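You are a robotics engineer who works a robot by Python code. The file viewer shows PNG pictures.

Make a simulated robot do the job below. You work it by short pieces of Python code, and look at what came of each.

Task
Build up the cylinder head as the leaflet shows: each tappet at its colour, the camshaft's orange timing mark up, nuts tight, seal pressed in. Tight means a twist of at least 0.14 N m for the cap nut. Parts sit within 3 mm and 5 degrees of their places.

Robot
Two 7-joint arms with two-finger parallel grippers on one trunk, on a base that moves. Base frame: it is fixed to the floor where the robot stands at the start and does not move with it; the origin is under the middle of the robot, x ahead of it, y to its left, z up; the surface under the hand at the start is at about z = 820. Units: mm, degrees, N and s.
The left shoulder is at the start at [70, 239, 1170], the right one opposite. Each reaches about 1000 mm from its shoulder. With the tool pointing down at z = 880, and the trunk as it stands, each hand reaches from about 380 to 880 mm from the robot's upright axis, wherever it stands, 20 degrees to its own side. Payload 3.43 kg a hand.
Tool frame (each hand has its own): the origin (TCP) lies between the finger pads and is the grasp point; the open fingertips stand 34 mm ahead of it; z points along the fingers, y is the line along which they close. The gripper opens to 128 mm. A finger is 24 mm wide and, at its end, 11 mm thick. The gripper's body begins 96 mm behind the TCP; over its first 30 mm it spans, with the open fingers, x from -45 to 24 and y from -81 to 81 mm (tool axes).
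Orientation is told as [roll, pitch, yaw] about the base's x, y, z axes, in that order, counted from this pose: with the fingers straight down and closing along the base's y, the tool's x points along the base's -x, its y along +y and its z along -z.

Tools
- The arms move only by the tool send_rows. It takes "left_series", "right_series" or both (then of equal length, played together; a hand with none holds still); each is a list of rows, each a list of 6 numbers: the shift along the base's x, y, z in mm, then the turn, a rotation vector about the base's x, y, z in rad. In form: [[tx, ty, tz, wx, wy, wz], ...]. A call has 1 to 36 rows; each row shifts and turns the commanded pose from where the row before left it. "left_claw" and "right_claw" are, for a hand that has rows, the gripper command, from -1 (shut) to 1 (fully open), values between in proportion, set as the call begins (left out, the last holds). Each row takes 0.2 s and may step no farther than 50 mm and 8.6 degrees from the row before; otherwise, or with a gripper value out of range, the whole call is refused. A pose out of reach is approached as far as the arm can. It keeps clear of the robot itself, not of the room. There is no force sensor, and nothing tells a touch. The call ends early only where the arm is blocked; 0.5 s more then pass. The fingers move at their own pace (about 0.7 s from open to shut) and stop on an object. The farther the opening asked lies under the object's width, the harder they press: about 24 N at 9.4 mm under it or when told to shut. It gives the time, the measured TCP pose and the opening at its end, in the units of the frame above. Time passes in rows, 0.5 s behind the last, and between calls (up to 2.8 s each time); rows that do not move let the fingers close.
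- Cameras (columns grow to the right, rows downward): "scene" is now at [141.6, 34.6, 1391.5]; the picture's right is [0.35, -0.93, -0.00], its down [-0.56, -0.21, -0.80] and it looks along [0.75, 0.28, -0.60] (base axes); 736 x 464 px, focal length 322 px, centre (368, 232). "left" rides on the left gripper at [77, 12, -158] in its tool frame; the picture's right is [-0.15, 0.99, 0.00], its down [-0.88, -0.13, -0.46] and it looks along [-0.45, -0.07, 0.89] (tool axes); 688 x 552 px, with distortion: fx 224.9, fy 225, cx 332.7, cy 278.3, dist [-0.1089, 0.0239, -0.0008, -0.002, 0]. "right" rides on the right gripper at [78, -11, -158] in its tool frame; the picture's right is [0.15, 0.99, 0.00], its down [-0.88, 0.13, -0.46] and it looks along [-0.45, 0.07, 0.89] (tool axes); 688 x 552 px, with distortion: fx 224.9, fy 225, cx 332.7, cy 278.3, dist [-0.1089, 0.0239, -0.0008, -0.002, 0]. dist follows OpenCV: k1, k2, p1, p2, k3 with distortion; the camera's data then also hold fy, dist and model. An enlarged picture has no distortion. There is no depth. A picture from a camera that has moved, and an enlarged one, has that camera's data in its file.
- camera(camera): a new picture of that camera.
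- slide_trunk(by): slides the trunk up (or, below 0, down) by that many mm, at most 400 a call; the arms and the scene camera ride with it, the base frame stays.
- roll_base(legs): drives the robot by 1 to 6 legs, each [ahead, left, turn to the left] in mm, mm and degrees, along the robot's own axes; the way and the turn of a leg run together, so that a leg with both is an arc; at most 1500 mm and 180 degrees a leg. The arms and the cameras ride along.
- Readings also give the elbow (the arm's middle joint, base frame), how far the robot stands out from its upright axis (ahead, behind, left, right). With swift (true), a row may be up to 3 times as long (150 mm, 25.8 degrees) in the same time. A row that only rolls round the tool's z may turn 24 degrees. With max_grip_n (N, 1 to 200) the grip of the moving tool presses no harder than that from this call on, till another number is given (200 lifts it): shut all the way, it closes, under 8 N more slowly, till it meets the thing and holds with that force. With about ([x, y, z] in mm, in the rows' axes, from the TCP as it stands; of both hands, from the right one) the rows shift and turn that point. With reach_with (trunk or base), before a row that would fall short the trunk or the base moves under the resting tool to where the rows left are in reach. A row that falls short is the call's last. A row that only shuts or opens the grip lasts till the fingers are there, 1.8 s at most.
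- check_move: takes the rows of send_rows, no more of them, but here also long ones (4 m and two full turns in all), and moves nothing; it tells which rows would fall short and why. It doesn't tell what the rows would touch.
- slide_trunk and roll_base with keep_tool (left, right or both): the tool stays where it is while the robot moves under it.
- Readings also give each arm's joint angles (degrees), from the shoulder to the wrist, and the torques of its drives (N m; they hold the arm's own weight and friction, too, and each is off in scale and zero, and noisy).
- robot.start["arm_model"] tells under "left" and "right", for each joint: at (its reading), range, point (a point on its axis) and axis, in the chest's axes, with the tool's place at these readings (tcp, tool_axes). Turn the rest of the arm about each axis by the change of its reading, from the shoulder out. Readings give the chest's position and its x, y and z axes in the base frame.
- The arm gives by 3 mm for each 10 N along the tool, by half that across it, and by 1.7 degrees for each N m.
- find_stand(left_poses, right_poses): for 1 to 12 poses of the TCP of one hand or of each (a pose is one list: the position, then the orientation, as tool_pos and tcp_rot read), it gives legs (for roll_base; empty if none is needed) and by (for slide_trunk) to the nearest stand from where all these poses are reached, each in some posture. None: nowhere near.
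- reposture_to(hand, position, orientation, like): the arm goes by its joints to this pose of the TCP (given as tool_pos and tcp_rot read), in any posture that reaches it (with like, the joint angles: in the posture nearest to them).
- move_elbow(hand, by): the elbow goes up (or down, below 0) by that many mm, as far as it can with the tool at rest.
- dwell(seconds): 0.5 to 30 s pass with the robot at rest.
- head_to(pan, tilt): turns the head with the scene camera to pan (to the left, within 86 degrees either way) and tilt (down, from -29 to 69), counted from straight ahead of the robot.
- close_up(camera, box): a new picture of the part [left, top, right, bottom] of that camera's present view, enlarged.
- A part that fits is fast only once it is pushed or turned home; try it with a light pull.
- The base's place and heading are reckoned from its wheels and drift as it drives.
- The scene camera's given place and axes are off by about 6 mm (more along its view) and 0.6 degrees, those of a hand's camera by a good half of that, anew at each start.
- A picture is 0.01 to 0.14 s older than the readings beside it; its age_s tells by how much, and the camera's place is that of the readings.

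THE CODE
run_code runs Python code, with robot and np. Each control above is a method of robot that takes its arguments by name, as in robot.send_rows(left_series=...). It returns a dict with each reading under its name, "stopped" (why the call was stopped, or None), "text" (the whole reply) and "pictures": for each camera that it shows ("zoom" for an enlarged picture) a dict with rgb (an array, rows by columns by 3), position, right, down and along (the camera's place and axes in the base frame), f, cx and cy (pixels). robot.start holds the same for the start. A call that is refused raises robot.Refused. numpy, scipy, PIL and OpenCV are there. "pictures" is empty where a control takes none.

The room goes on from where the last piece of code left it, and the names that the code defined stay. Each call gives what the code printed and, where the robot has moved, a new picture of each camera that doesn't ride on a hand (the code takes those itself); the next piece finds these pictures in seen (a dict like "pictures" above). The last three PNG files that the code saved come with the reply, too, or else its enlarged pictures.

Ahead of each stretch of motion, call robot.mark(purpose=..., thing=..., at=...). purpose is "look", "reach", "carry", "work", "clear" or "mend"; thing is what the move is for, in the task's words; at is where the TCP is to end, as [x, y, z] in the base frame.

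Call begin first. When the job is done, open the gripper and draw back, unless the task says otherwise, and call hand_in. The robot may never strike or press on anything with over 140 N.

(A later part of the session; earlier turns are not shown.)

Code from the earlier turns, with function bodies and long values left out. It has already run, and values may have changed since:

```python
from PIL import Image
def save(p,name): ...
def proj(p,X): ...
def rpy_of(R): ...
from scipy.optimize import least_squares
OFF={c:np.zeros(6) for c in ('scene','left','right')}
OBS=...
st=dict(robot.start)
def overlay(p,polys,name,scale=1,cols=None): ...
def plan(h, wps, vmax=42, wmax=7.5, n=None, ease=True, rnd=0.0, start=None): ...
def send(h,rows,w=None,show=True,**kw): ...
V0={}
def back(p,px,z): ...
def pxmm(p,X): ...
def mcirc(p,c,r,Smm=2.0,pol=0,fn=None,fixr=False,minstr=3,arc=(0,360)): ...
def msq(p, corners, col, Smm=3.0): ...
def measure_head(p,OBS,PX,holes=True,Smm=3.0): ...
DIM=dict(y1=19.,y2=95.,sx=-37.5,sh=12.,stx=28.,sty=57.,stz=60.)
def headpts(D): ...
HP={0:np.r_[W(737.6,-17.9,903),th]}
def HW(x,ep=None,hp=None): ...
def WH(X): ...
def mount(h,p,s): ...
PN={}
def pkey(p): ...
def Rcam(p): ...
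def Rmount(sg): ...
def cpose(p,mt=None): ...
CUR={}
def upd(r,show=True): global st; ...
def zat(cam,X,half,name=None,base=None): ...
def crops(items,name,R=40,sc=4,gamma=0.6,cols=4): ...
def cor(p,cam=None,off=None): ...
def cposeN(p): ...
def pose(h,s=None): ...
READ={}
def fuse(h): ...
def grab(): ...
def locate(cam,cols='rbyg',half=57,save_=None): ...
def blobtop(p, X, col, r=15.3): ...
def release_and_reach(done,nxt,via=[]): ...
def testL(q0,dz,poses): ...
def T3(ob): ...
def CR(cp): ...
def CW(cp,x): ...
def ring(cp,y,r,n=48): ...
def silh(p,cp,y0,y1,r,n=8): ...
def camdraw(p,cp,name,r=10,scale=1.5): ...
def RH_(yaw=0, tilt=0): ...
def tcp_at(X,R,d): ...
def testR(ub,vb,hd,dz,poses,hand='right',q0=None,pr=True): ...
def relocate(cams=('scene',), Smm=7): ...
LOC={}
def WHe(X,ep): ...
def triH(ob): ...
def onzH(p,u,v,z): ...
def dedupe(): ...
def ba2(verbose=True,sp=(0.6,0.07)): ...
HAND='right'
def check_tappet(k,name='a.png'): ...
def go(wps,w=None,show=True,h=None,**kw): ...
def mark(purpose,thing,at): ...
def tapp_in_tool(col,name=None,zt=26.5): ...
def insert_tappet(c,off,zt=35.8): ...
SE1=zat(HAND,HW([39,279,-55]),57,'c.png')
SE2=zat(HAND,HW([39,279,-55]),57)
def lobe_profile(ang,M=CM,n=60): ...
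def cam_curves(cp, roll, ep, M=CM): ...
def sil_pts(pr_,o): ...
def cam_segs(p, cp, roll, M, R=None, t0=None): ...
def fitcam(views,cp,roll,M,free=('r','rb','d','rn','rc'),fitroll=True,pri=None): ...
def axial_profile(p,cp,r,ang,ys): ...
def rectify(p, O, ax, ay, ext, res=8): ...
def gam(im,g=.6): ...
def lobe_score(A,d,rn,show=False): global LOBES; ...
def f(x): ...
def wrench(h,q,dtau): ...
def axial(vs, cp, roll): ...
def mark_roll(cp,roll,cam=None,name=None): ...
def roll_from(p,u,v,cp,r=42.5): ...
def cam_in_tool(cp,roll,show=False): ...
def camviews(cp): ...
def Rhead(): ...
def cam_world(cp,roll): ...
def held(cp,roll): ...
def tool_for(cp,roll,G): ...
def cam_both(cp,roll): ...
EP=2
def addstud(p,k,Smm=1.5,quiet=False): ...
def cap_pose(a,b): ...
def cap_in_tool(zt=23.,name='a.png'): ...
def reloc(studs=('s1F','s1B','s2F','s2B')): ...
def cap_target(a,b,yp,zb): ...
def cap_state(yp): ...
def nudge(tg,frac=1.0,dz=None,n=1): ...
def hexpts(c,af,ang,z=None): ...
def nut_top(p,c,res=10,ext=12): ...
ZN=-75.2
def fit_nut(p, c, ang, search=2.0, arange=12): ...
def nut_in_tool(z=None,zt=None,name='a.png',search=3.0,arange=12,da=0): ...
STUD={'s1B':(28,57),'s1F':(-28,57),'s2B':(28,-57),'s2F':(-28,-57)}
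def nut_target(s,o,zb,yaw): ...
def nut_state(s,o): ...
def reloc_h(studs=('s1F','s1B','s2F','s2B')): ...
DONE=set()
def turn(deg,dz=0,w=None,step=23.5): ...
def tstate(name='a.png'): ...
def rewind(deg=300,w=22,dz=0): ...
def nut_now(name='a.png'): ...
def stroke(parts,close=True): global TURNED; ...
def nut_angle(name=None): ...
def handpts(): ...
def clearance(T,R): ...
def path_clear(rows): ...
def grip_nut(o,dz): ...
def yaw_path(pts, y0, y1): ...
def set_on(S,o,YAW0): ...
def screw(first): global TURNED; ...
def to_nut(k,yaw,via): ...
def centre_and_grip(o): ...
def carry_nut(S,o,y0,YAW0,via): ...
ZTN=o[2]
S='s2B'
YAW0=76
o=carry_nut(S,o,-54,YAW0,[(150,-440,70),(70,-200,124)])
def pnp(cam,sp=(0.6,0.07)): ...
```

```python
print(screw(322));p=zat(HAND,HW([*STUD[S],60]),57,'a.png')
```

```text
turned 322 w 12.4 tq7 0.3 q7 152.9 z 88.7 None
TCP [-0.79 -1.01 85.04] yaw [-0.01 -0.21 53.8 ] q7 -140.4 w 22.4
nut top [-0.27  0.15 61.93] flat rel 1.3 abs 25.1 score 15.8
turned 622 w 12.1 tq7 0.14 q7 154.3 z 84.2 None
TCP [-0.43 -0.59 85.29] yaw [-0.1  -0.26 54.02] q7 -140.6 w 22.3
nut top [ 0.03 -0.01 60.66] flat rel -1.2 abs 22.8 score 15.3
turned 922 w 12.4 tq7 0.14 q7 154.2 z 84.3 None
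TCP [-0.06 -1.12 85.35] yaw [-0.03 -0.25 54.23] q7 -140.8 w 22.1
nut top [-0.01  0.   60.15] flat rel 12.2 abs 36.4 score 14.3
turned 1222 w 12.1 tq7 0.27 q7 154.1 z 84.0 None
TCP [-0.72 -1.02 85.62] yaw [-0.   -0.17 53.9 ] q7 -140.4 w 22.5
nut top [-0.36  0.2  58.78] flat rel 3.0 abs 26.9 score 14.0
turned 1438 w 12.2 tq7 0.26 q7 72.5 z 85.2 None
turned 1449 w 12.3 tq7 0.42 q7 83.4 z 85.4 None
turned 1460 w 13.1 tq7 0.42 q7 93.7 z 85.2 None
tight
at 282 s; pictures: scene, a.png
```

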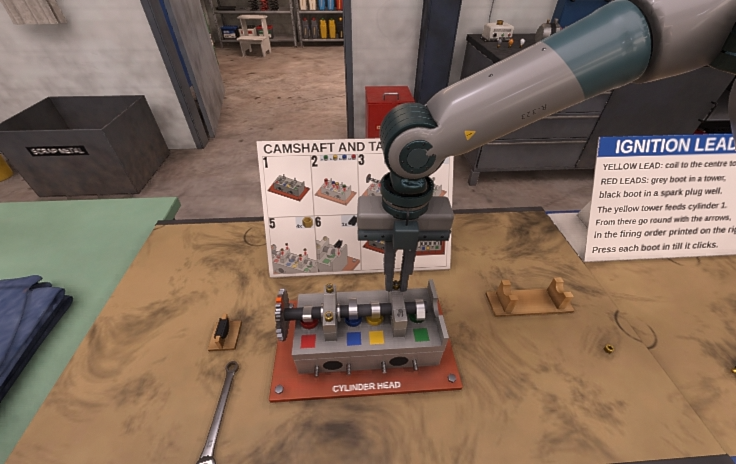

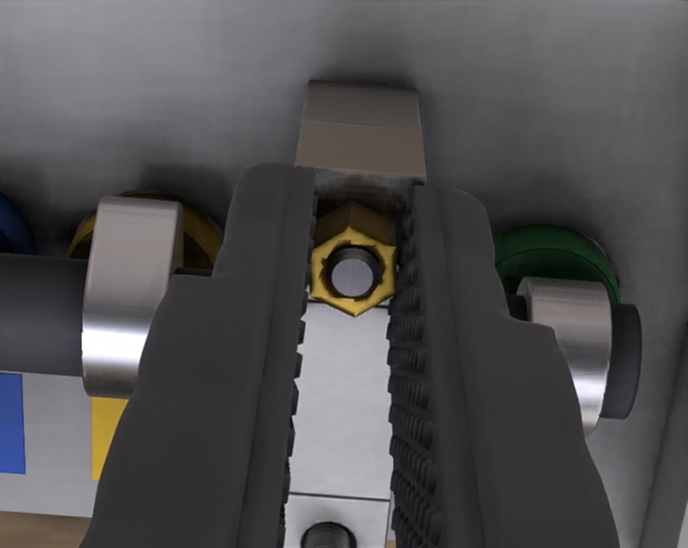

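```python
c,o,rel,sc=to_nut('nutA',-58.5,[(0,-220,116),(-40,-430,60)])
```

```text
-183.7494886965668 19 188.0
left [ 188.97  814.67 1131.16] [ 0.12  0.07 -4.37] read [ 188.3  814.9 1131.4] w 51.8 q [ -23.   96.   48.  116.  107. -110.  -12.]
right [838.93   6.74 855.74] [  0.09   0.01 -22.89] read [838.9   7.2 855.5] w 30.0 q [ 110.   94. -126.  125. -101.   78.  -84.]
t 286.8 stopped None
nut [ -45.52 -464.93  -75.2 ] in tool [ 0.3   0.73 26.42] flat rel 1.8 score 18.3
at 287 s; pictures: scene, a.png
```

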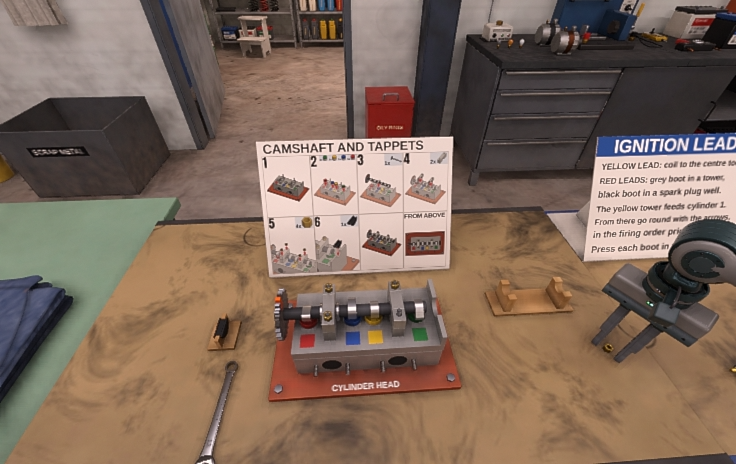

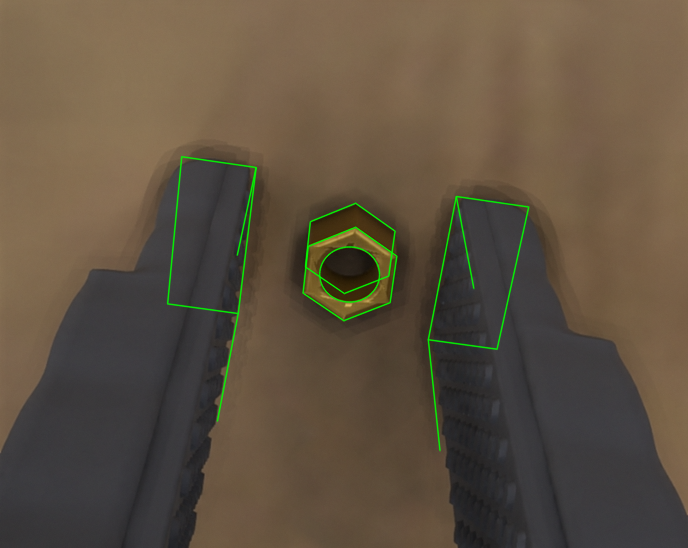

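```python
o=centre_and_grip(o);ZTN=o[2];print(o)
S='s2F';YAW0=82
o=carry_nut(S,o,-58.5,YAW0,[(-40,-420,65),(-30,-200,124)])
e=set_on(S,o,YAW0)
```

```text
right [839.17   7.87 855.21] [  0.08  -0.   -22.88] read [840.2   8.3 854.9] w 12.5 q [ 110.   94. -126.  125. -101.   77.  -84.]
t 288.3 stopped None
nut [ -45.13 -464.7   -75.2 ] in tool [ 0.09  0.06 25.89] flat rel 1.0 score 14.1
[ 0.09  0.   25.97]
20 218.3
left [ 187.4   815.63 1130.81] [ 0.01 -0.   -4.36] read [ 186.9  815.7 1130.5] w 51.8 q [ -23.   96.   49.  117.  107. -110.  -12.]
right [ 616.16  350.24 1005.26] [  0.16   0.3  117.29] read [ 616.4  351.3 1004.9] w 12.5 q [ 108.   33. -101.  133.  -80.   79. -159.]
t 293.2 stopped None
pnp right 4 pts [-0.83  0.89  0.32 -0.04 -0.03 -0.01] rms 0.16 dropped 0
nut [-27.05 -56.16  74.94] in tool [ 0.48 -0.34 25.98] flat rel 2.1 score 11.4
nut underside [ 0.61  1.04 64.94] [ 0.13  0.26 81.83] q7 -159.1 tq7 0.25 w 12.5
pnp right 4 pts [-0.8   1.07  0.26 -0.04 -0.03 -0.01] rms 0.18 dropped 0
nut underside [ 0.23 -0.46 62.74] [ 0.17 -0.15 81.75] q7 -159.2 tq7 0.22 w 12.5
pnp right 4 pts [-1.55  1.2   0.24 -0.04 -0.04 -0.01] rms 0.14 dropped 0
nut underside [ 0.03 -0.21 53.36] [-0.25 -0.24 82.33] q7 -158.9 tq7 0.1 w 12.5
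nut [-27.69 -57.41  63.36] in tool [ 0.41 -0.34 25.97] flat rel 1.8 score 15.8
at 295 s; pictures: scene, a.png
```

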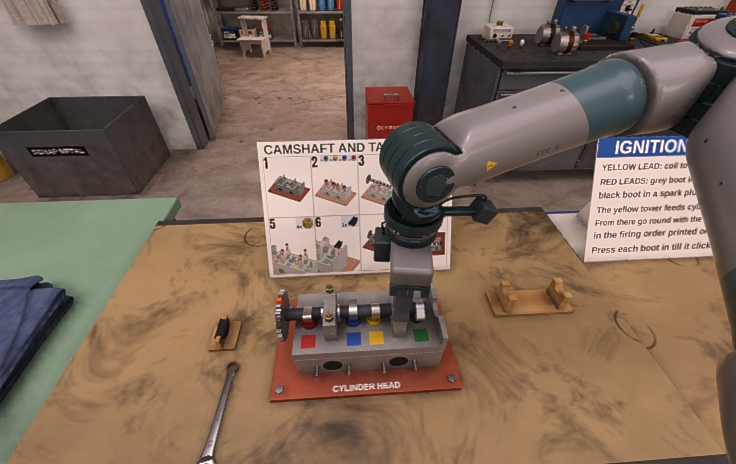

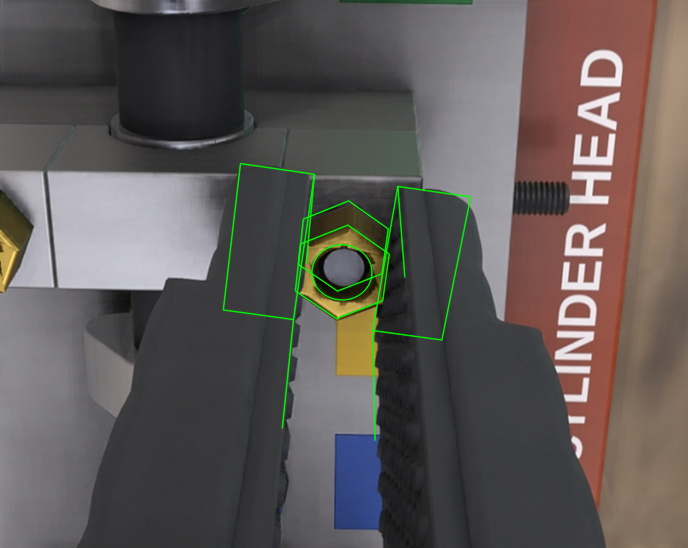

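```python
print(S, st['right'] if 'right' in st else list(st.keys()))
print(screw(320))
```

```text
s2F ['stopped', 'text', 't', 'left_tool_pos', 'left_tcp_rot', 'left_width', 'left_joint angles', 'left_joint torques', 'left_elbow', 'right_tool_pos', 'right_tcp_rot', 'right_width', 'right_joint angles', 'right_joint torques', 'right_elbow', "right joints allow a turn about the tool's z of", 'trunk travel left (down, up)', 'robot x, y, heading', 'stands out', 'chest position', 'chest axes', 'head pan, tilt', 'pictures']
turned 320 w 12.5 tq7 0.19 q7 156.9 z 87.8 None
TCP [-0.39 -0.4  86.28] yaw [-0.06  0.08 62.25] q7 -139.0 w 22.0
nut top [-0.26  0.1  62.39] flat rel 2.4 abs 34.6 score 16.6
turned 620 w 12.5 tq7 0.16 q7 157.1 z 84.4 None
TCP [ 0.67 -0.36 85.39] yaw [ 0.08  0.14 62.45] q7 -139.4 w 22.5
nut top [-0.19  0.07 61.46] flat rel -0.2 abs 32.3 score 16.3
turned 920 w 12.3 tq7 0.28 q7 157.4 z 84.7 None
TCP [-0.39 -0.45 85.73] yaw [-0.02 -0.   62.19] q7 -139.0 w 22.5
nut top [-0.37  0.14 60.27] flat rel 0.3 abs 32.5 score 16.7
turned 1220 w 12.3 tq7 0.2 q7 157.4 z 83.8 None
TCP [ 0.11  0.03 84.51] yaw [-0.04  0.08 62.43] q7 -139.2 w 22.5
nut top [-0.31  0.12 58.69] flat rel 2.6 abs 35.0 score 16.0
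turned 1438 w 12.4 tq7 0.27 q7 76.7 z 84.3 None
turned 1449 w 12.4 tq7 0.39 q7 87.4 z 84.5 None
turned 1460 w 12.6 tq7 0.44 q7 98.1 z 84.4 None
turned 1471 w 13.3 tq7 0.39 q7 108.9 z 84.6 None
tight
at 331 s; pictures: scene, 1620_zoom.png, 1621_zoom.png, 1622_zoom.png
```

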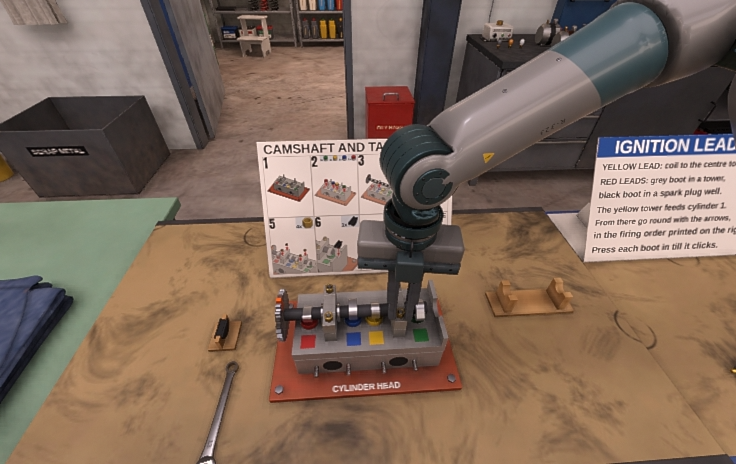

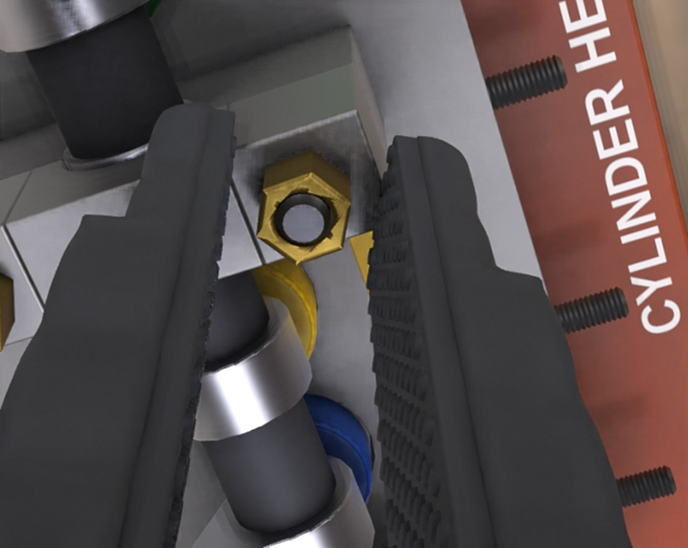

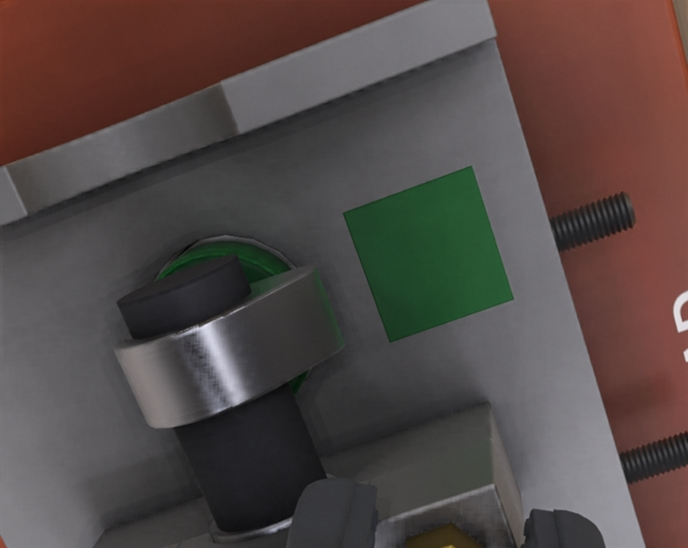

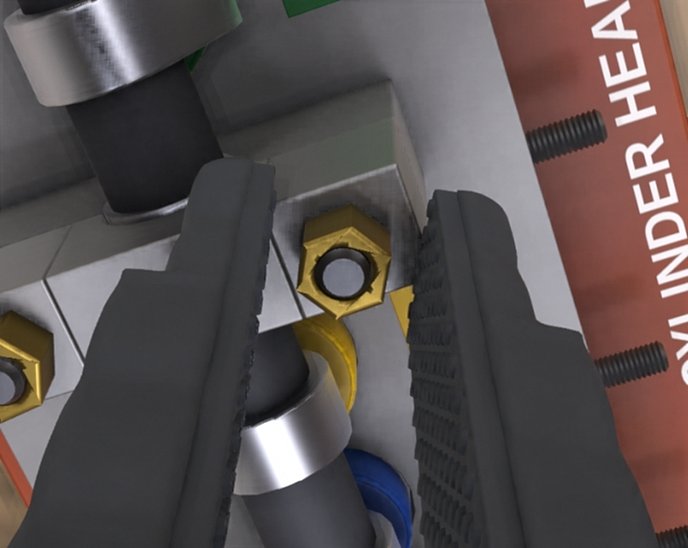

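```python
import inspect
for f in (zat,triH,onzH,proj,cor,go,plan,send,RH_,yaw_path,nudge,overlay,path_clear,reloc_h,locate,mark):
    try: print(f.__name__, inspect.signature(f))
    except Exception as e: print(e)
t,R=pose('right'); print(WH(t), st['right_joint angles'], st['right_tcp_rot'])
SZ=zat('scene',HW([30.5,272.5,-60]),45,'seal_scene')
print({k:(v if k!='rgb' else v.shape) for k,v in SZ.items()})
save(SE1['rgb'],'se1.png') if False else None
from PIL import Image
Image.fromarray(np.hstack([np.asarray(SE1['rgb']),np.asarray(SE2['rgb'])])).save('se12.png')
print({k:(v if k!='rgb' else v.shape) for k,v in SE1.items()})
print({k:(v if k!='rgb' else v.shape) for k,v in SE2.items()})
print([k for k in V0.keys()])
```

```text
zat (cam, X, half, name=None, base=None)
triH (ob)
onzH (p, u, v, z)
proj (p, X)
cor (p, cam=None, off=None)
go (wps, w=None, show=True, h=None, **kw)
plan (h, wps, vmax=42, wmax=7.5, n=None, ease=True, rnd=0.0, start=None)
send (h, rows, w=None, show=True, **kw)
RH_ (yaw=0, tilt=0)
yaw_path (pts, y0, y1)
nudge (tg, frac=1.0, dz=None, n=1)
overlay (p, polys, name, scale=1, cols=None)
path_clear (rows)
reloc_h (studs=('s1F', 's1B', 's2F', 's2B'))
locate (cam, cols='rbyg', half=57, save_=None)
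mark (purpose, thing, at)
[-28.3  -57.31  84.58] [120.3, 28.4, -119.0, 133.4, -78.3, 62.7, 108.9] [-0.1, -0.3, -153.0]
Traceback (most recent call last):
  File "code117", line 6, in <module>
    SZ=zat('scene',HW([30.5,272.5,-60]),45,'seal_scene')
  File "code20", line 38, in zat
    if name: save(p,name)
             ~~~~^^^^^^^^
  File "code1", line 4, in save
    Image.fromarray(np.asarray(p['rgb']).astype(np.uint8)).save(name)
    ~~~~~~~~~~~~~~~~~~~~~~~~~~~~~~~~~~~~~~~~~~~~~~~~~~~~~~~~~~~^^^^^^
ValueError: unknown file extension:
at 331 s; pictures: 1644_zoom.png
```

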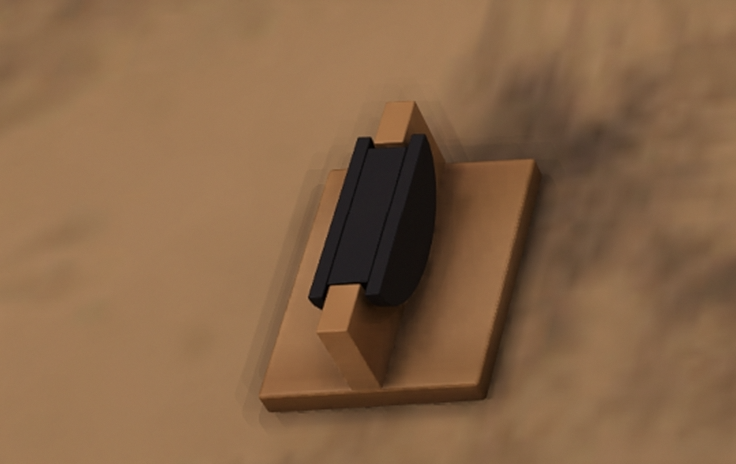

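```python
SZ=zat('scene',HW([30.5,272.5,-60]),30)
def gm(a,g=0.55): return (255*(np.asarray(a)/255.)**g).astype(np.uint8)
Image.fromarray(gm(SZ['rgb'])).resize((1472,928),Image.LANCZOS).save('sz.png')
Image.fromarray(gm(np.hstack([np.asarray(SE1['rgb']),np.asarray(SE2['rgb'])]))).save('se12.png')
for p in (SZ,SE1,SE2): print({k:(v if k!='rgb' else v.shape) for k,v in p.items()})
print([k for k in V0.keys()])
```

```text
{'position': array([ 337.7,  245.4, 1403.8]), 'right': array([ 0.54, -0.84,  0.  ]), 'down': array([-0.57, -0.36, -0.74]), 'along': array([ 0.62,  0.4 , -0.67]), 'f': 3954.4, 'cx': 2171.2, 'cy': -968.9, 'age_s': 0.037, 'rgb': (464, 736, 3), 'cam': 'scene', 'ep': 2, 'width': None}
{'position': array([ 496.6,  549.5, 1125.5]), 'right': array([0.72, 0.69, 0.  ]), 'down': array([ 0.62, -0.64,  0.45]), 'along': array([ 0.32, -0.33, -0.89]), 'f': 1050.6, 'cx': 3.3, 'cy': 1388.3, 'age_s': 0.041, 'rgb': (548, 688, 3), 'cam': 'right', 'ep': 1, 'width': 29.9}
{'position': array([ 497.1,  547.6, 1097.8]), 'right': array([0.72, 0.7 , 0.  ]), 'down': array([ 0.62, -0.64,  0.45]), 'along': array([ 0.32, -0.33, -0.89]), 'f': 1061.5, 'cx': -55.6, 'cy': 1494.7, 'age_s': 0.027, 'rgb': (548, 688, 3), 'cam': 'right', 'ep': 1, 'width': 29.9}
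[('scene', 'blue'), ('scene', 'green'), ('scene', 'yellow'), ('scene', 'red'), ('scene', 'sprocket'), ('scene', 'camend'), ('scene', 'seal'), ('left', 'blue'), ('left', 'green'), ('left', 'yellow'), ('left', 'red'), ('left', 'sprocket'), ('left', 'camend'), ('left', 'seal'), ('right', 'blue'), ('right', 'green'), ('right', 'yellow'), ('right', 'red'), ('right', 'sprocket'), ('right', 'camend'), ('right', 'seal')]
at 331 s; pictures: sz.png, se12.png
```

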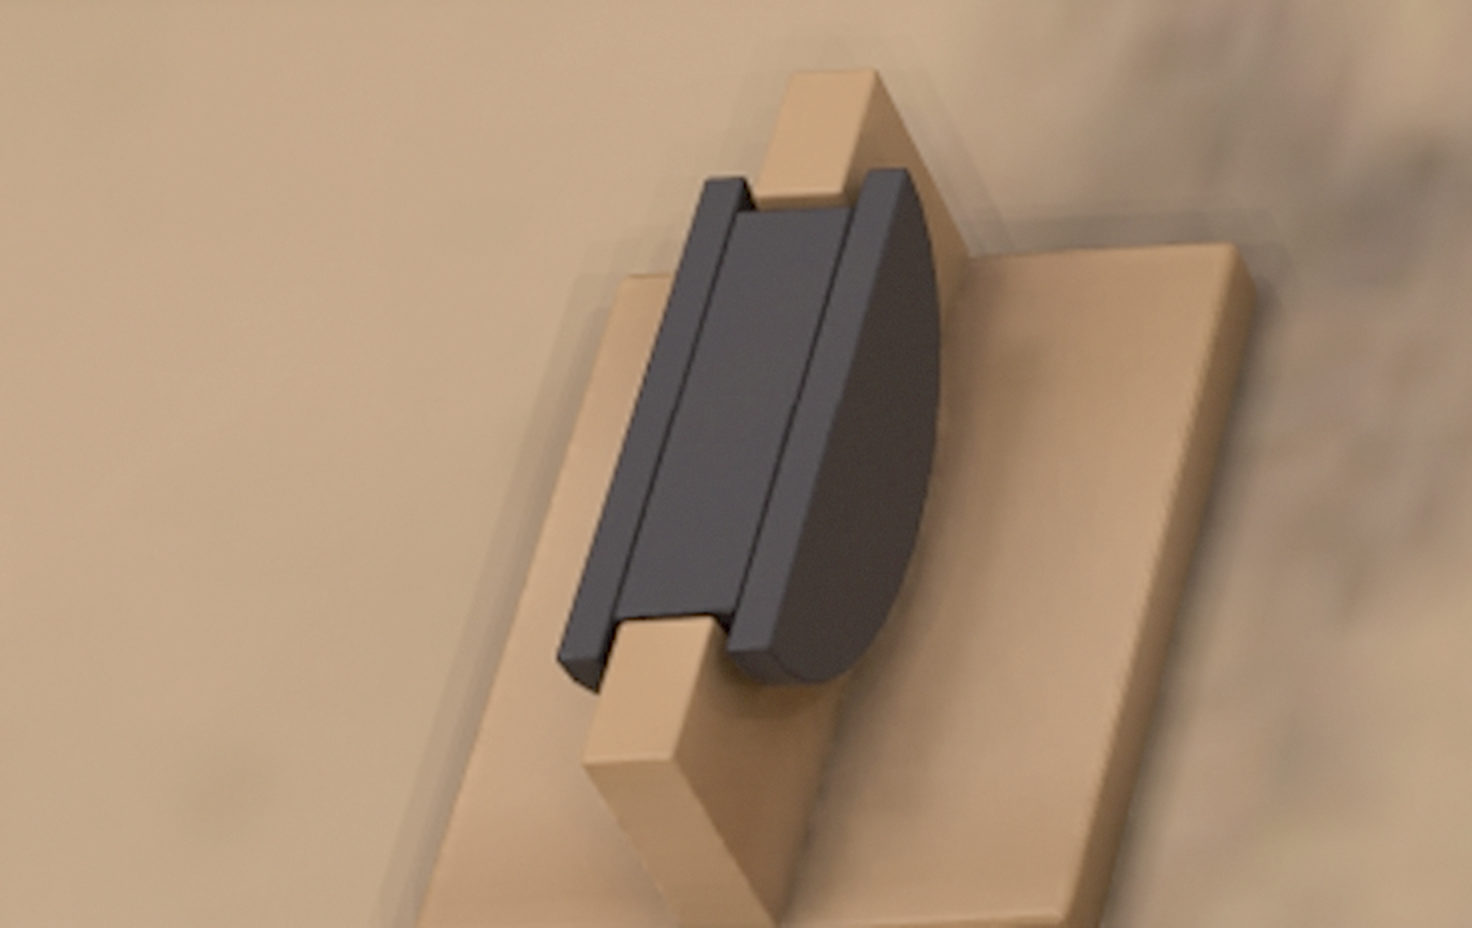

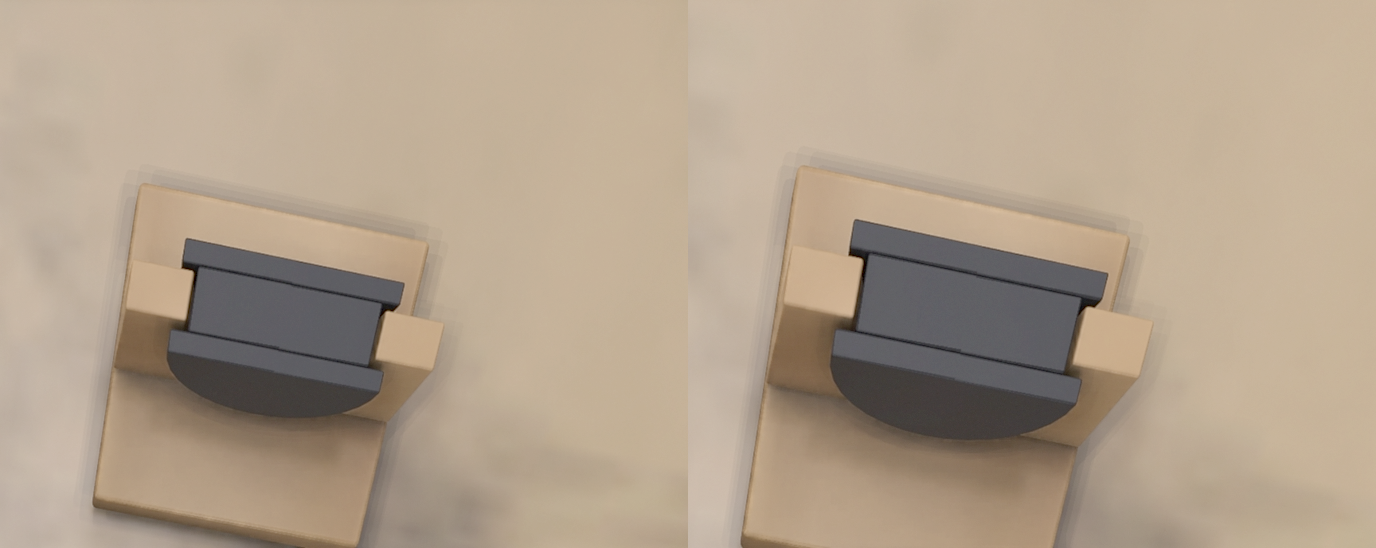

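```python
cs={'-+':((186,239),(167,220),(558,658)),'++':((404,283),(420,273),(707,179)),'+-':((380,389),(389,404),(906,169)),'--':((168,349),(145,358),(772,649))}
for k,(a,b,c) in cs.items():
    print(k,triH([(SE1,*a),(SE2,*b),(SZ,c[0]/2,c[1]/2)]))
NZ=zat('scene',HW([0,-129,15]),60)
Image.fromarray(gm(NZ['rgb'],0.7)).resize((1472,928),Image.LANCZOS).save('nz.png')
NR=zat('right',HW([0,-129,15]),110)
Image.fromarray(gm(NR['rgb'],0.7)).save('nr.png')
```

```text
-+ (array([  9.79, 278.38, -52.1 ]), [0.22, 0.16, 0.35])
++ (array([ 51.67, 278.66, -52.54]), [0.22, 0.22, 0.41])
+- (array([ 52.09, 263.5 , -53.37]), [0.43, 0.05, 0.4])
-- (array([  9.99, 262.94, -52.97]), [0.55, 0.13, 0.42])
at 331 s; pictures: nz.png, nr.png
```

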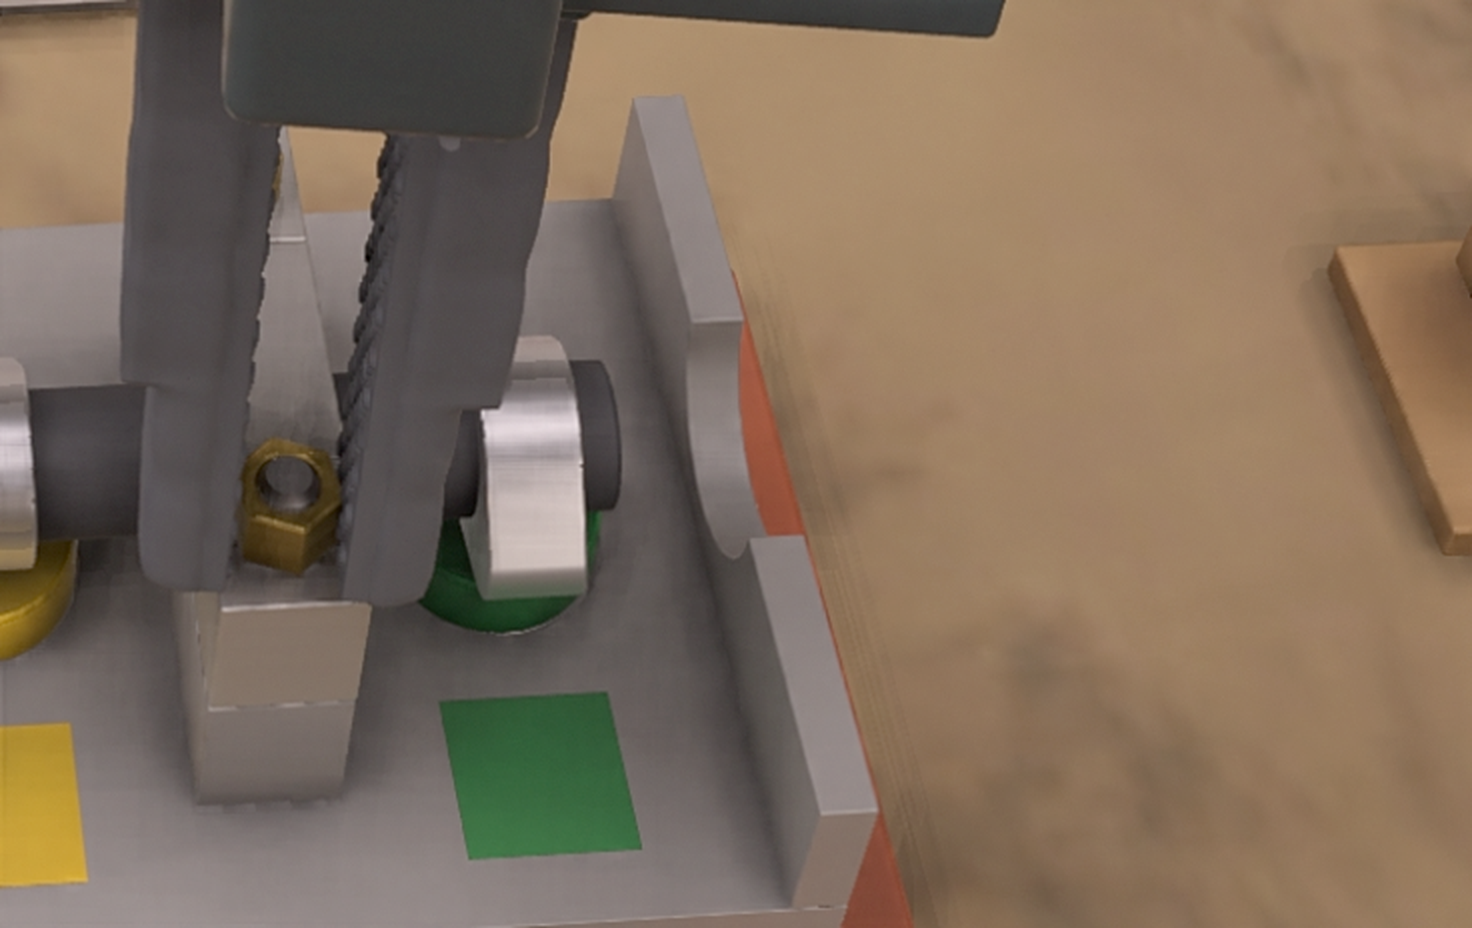

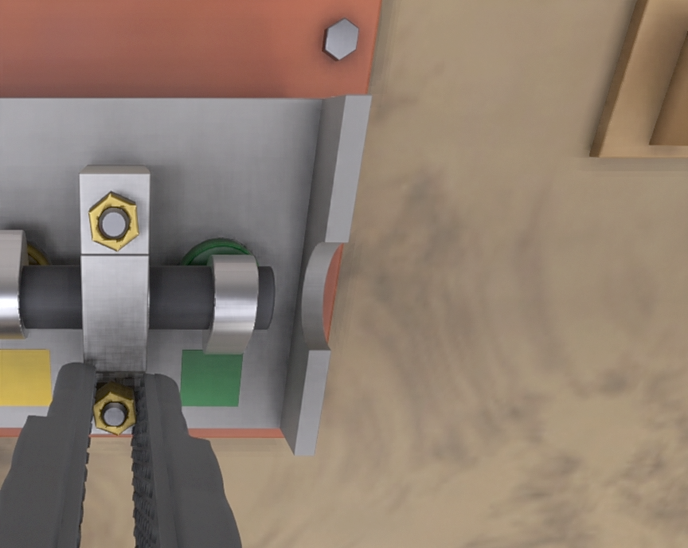

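```python
NR2=zat('right',HW([0,-129,20]),55)
Image.fromarray(gm(NR2['rgb'],0.8)).resize((1376,1096),Image.LANCZOS).save('nr2.png')
ob={'far in':((693,321),(325,242)),'far out':((741,319),(349,243)),'near in':((750,538),(308,349)),'near out':((804,536),(330,350)),
'fe in':((635,97),(345,95)),'fe out':((682,96),(371,96)),'ne in':((820,813),(295,454)),'ne out':((878,811),(315,455))}
for k,(a,b) in ob.items(): print(k,triH([(NZ,a[0]/2,a[1]/2),(NR,*b)]))
print(WH(pose('left')[0]))
SEAL=np.array([30.9,270.9,-52.7])
t,R=pose('right'); h0=WH(t)
wps=[(HW([h0[0],h0[1],128]),None),(HW([SEAL[0],SEAL[1]-40,128]),RH_(-180)),(HW([SEAL[0],SEAL[1],0]),RH_(-180))]
rows=plan('right',wps,rnd=40)
print(len(rows)); r=robot.check_move(right_series=[list(map(float,x)) for x in rows]); print(r['text'][:900]); print(path_clear(rows))
```

```text
far in (array([  17.85, -125.3 ,   25.02]), [0.08, 0.08])
far out (array([  17.62, -132.61,   25.37]), [0.44, 0.44])
near in (array([ -18.24, -125.19,   24.48]), [0.19, 0.19])
near out (array([ -18.5 , -132.78,   24.69]), [0.09, 0.09])
fe in (array([  59.29, -125.19,   25.  ]), [0.15, 0.15])
fe out (array([  59.04, -132.61,   25.08]), [0.07, 0.07])
ne in (array([ -59.62, -125.46,   24.4 ]), [0.32, 0.32])
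ne out (array([ -59.92, -133.06,   24.6 ]), [0.32, 0.32])
[-107.21  571.13  226.33]
13
every row is in reach
[235.7, 237.9, 233.2, 227.2, 220.4, 209.8, 203.7, 196.0, 187.0, 175.8, 160.2, 149.1, 143.8]
at 331 s; pictures: scene, nr2.png
```

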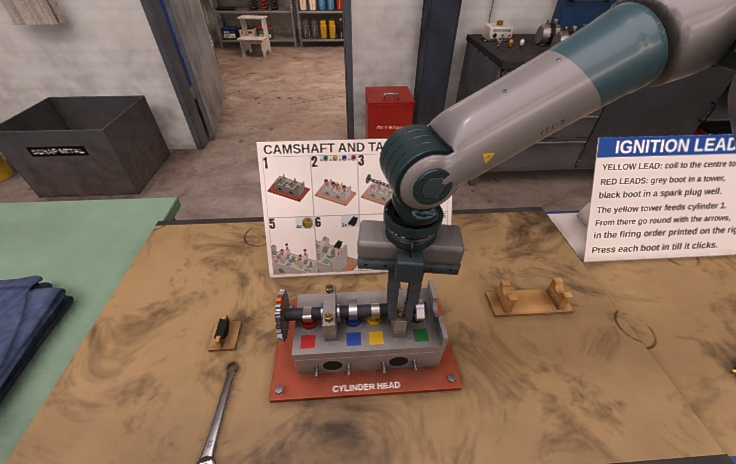

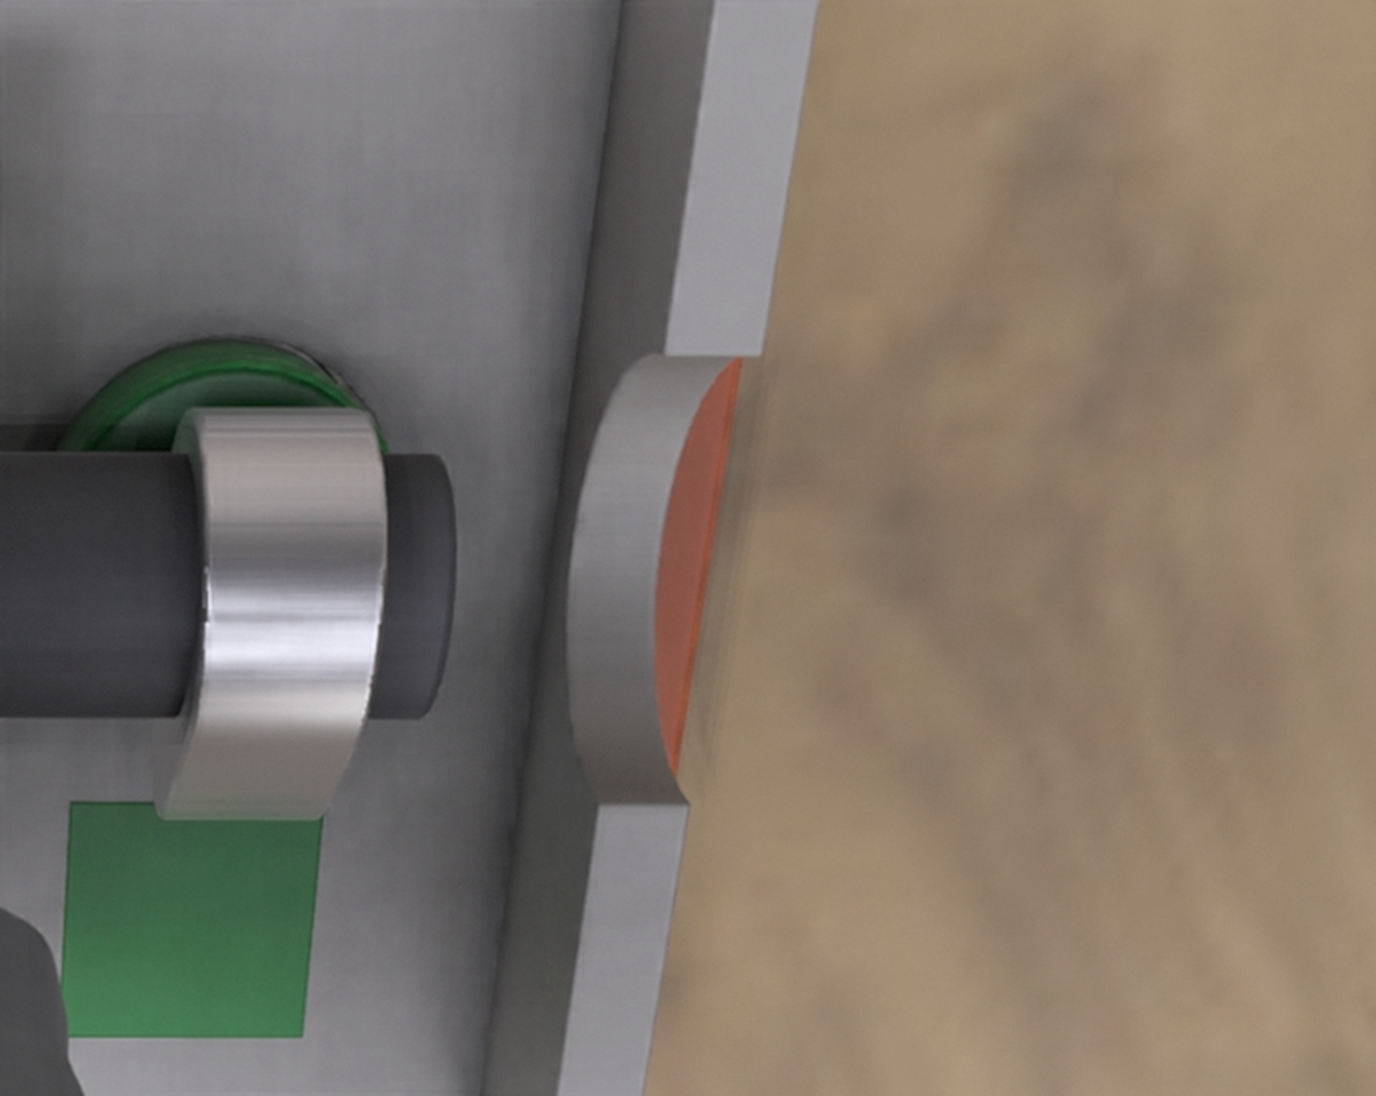

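```python
t,R=pose('right'); h0=WH(t)
mark('clear','nut',HW([h0[0],h0[1],128]))
send(HAND,[[0]*6],w=30)
t,R=pose('right'); h0=WH(t)
mark('reach','seal',HW([SEAL[0],SEAL[1],-4]))
wps=[(HW([h0[0],h0[1],132]),None),(HW([SEAL[0],SEAL[1]-35,128]),RH_(-180)),(HW([SEAL[0],SEAL[1],40]),RH_(-180)),(HW([SEAL[0],SEAL[1],-4]),RH_(-180))]
go(wps,w=30,rnd=30)
t,R=pose('right'); print(WH(t), st['right_tcp_rot'], st['right_joint angles'], st['right_width'])
A1=zat('right',HW(SEAL),70); A2=zat('scene',HW(SEAL+[0,0,10]),45)
Image.fromarray(gm(A1['rgb'])).resize((1376,1096),Image.LANCZOS).save('a1.png')
Image.fromarray(gm(A2['rgb'])).resize((1472,928),Image.LANCZOS).save('a2.png')
```

```text
right [616.79 350.3  988.9 ] [   0.04   -0.34 -153.57] read [616.7 351.3 988.9] w 29.6 q [ 120.   28. -119.  133.  -78.   63.  109.]
t 332.3 stopped None
right [474.31 649.62 901.96] [  -0.27    0.45 -144.48] read [474.7 650.5 902.6] w 29.6 q [ 104.  -14. -115.   82.  -72.   64.   95.]
t 335.7 stopped None
[ 30.   269.56  -2.56] [-0.3, 0.5, -144.4] [104.1, -14.4, -115.1, 82.4, -71.6, 64.1, 94.7] 29.6
at 336 s; pictures: scene, a1.png, a2.png
```

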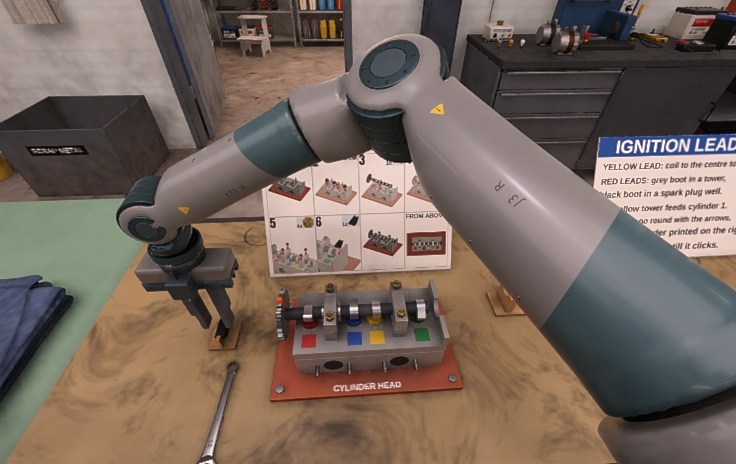

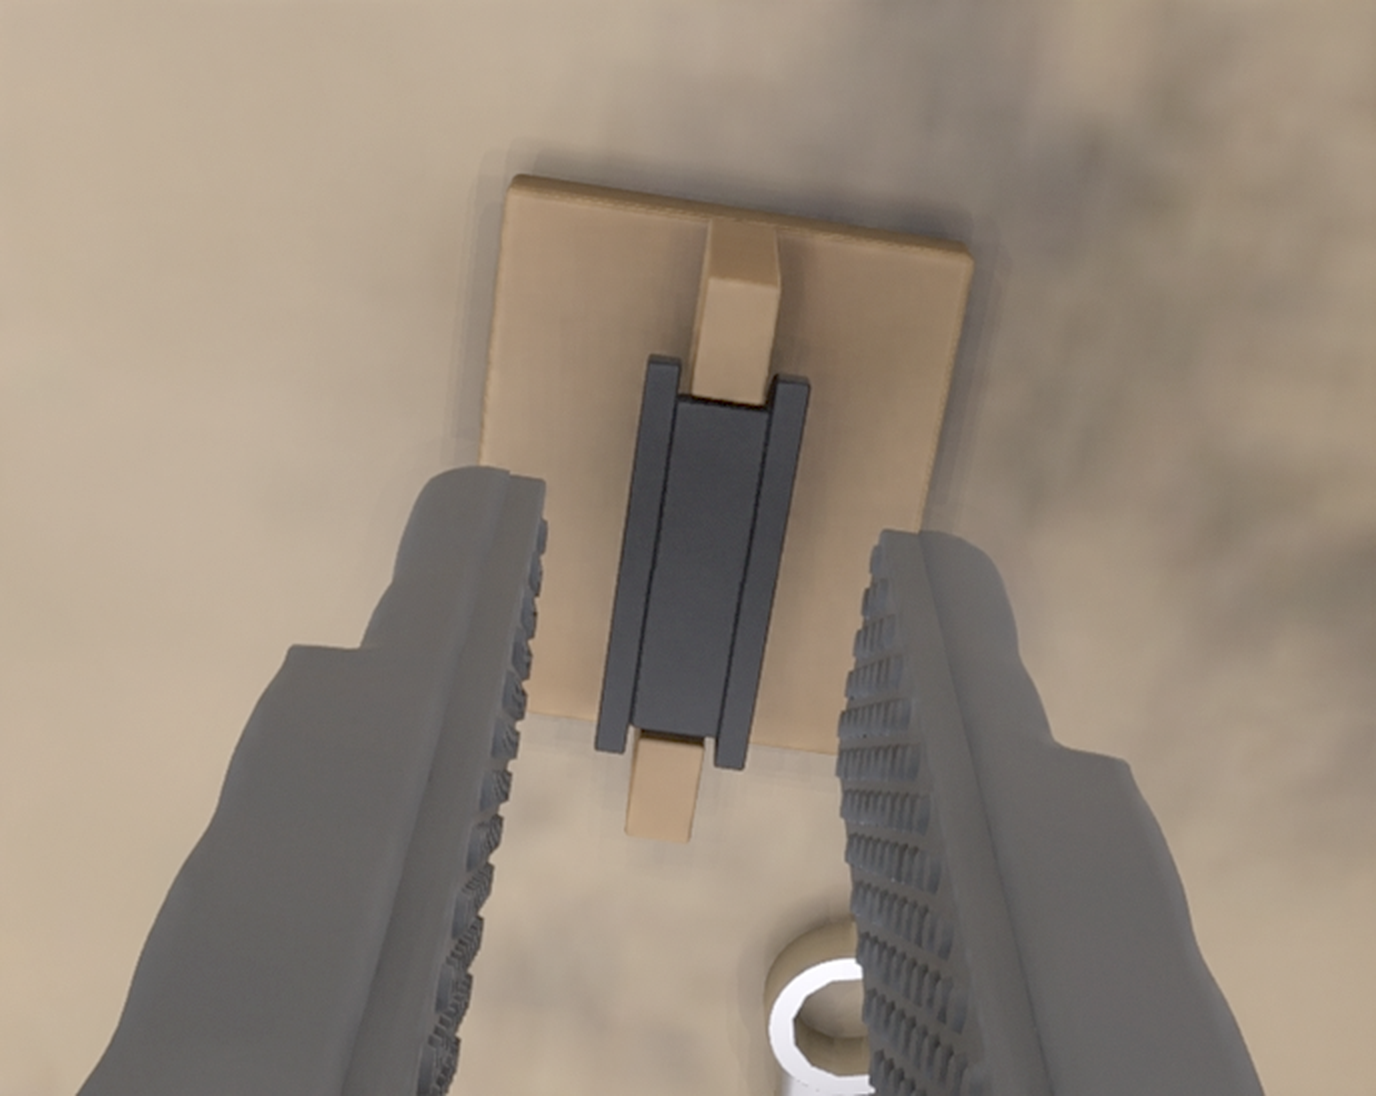

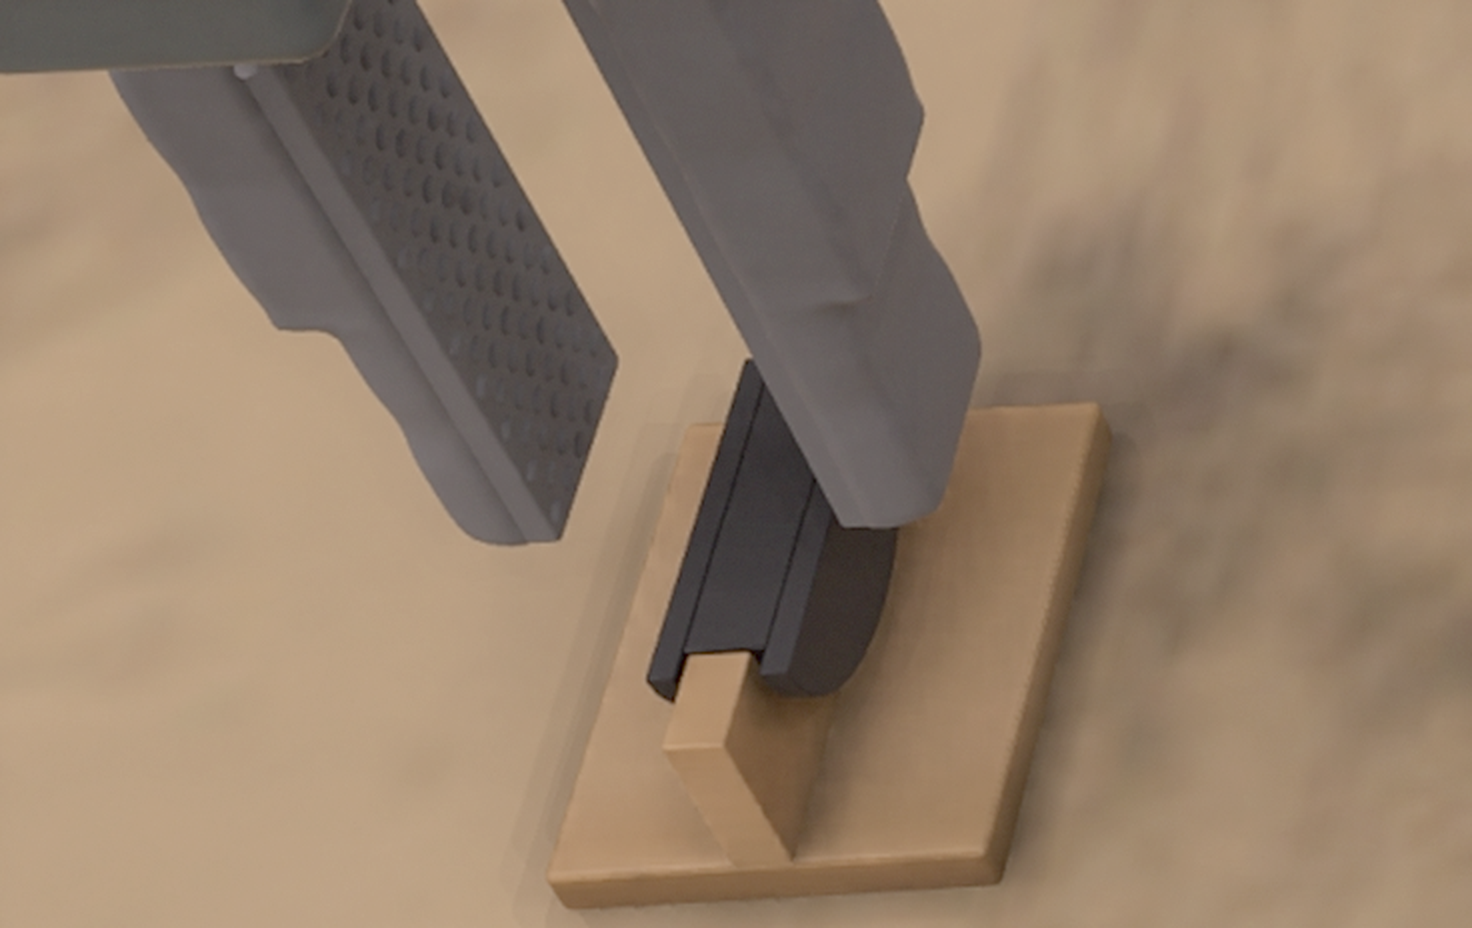

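```python
c1={'-+':(595,749),'++':(649,362),'+-':(809,385),'--':(743,770)}
PC={}
for k in c1:
    c=cs[k][2]
    X,e=triH([(A1,c1[k][0]/2,c1[k][1]/2),(SZ,c[0]/2,c[1]/2)])
    X2,e2=triH([(A1,c1[k][0]/2,c1[k][1]/2),(SE1,*cs[k][0]),(SE2,*cs[k][1])])
    PC[k]=onzH(A1,c1[k][0]/2,c1[k][1]/2,-52.7)
    print(k,X,e,X2,e2,PC[k])
C=np.mean(list(PC.values()),0); print('centre',C)
d=(PC['++']-PC['-+']+PC['+-']-PC['--'])/2; print('len',np.linalg.norm(d),'yaw',np.degrees(np.arctan2(d[1],d[0])))
t,R=pose('right'); zt=WH(t+R@[0,0,34]); print('tip centre',zt)
for uv in ((545,480),(884,531)): print(onzH(A1,uv[0]/2,uv[1]/2,zt[2]))
for uv in ((560,540),(618,358),(843,526)): print(onzH(A2,uv[0]/2,uv[1]/2,zt[2]))
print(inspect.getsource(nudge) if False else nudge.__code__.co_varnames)
```

```text
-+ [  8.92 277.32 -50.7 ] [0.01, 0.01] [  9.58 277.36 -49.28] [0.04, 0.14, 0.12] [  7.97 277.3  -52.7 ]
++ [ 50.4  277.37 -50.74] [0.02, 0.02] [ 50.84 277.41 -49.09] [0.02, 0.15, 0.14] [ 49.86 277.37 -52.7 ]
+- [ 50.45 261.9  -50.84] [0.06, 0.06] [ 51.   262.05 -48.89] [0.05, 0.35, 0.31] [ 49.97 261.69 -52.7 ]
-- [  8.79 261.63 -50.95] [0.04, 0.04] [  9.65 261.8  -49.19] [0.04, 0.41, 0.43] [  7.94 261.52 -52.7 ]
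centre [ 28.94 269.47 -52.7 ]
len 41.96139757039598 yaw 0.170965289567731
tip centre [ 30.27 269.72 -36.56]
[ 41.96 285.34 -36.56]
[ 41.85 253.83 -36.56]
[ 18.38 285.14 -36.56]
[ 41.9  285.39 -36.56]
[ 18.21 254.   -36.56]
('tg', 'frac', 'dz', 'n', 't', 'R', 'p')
at 336 s; pictures: none, as the robot has not moved
```

```python
def onxH(p,u,v,x):
    a=onzH(p,u,v,0.); b=onzH(p,u,v,-50.); s=(x-a[0])/(b[0]-a[0]); return a+s*(b-a)
for uv in ((560,540),(500,545),(460,520),(415,460),(405,430),(338,335),(278,327),(235,270),(190,190),(112,72),(250,75)):
    P=onxH(A2,uv[0]/2,uv[1]/2,18.3); print(uv,'near face: out',round(P[1]-285.2,1),'up',round(P[2]+36.56,1))
for uv in ((545,480),(470,466),(420,500),(395,560),(362,648),(290,646),(225,770),(170,880),(78,1095)):
    P=onxH(A1,uv[0]/2,uv[1]/2,42); print(uv,'far face: out',round(P[1]-285.3,1),'up',round(P[2]+36.56,1))
# camshaft end and lobe
for nm,a,b in (('shaft end top',(598,362),(435,456)),):
    pass
for uv in ((435,456),(456,560),(425,717)):
    print('shaft end',[onzH(NR2,uv[0]/2,uv[1]/2,z).round(1) for z in (24.5,35)])
for uv in ((370,410),(386,560),(325,818)):
    print('lobe',[onzH(NR2,uv[0]/2,uv[1]/2,z).round(1) for z in (24.5,38)])
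```

```text
(560, 540) near face: out -0.1 up 0.1
(500, 545) near face: out 6.6 up -0.2
(460, 520) near face: out 9.1 up 5.2
(415, 460) near face: out 9.9 up 17.6
(405, 430) near face: out 9.0 up 23.5
(338, 335) near face: out 9.8 up 42.0
(278, 327) near face: out 15.3 up 44.1
(235, 270) near face: out 15.9 up 54.8
(190, 190) near face: out 15.3 up 69.2
(112, 72) near face: out 15.5 up 89.7
(250, 75) near face: out 2.6 up 88.1
(545, 480) far face: out 0.0 up 0.1
(470, 466) far face: out 7.0 up -0.7
(420, 500) far face: out 10.2 up 10.4
(395, 560) far face: out 10.3 up 25.3
(362, 648) far face: out 10.1 up 43.7
(290, 646) far face: out 15.1 up 45.1
(225, 770) far face: out 15.5 up 65.8
(170, 880) far face: out 15.6 up 80.3
(78, 1095) far face: out 15.1 up 101.8
shaft end [array([  10. , -108.5,   24.5]), array([  11.9, -106.1,   35. ])]
shaft end [array([   1.8, -111.1,   24.5]), array([   4.1, -108.6,   35. ])]
shaft end [array([ -11.2, -110. ,   24.5]), array([  -8.2, -107.6,   35. ])]
lobe [array([  13.5, -103. ,   24.5]), array([  15.8, -100.3,   38. ])]
lobe [array([   1.8, -105.5,   24.5]), array([   4.8, -102.6,   38. ])]
lobe [array([ -19.9, -102.5,   24.5]), array([-15.5, -99.8,  38. ])]
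at 336 s; pictures: none, as the robot has not moved
```

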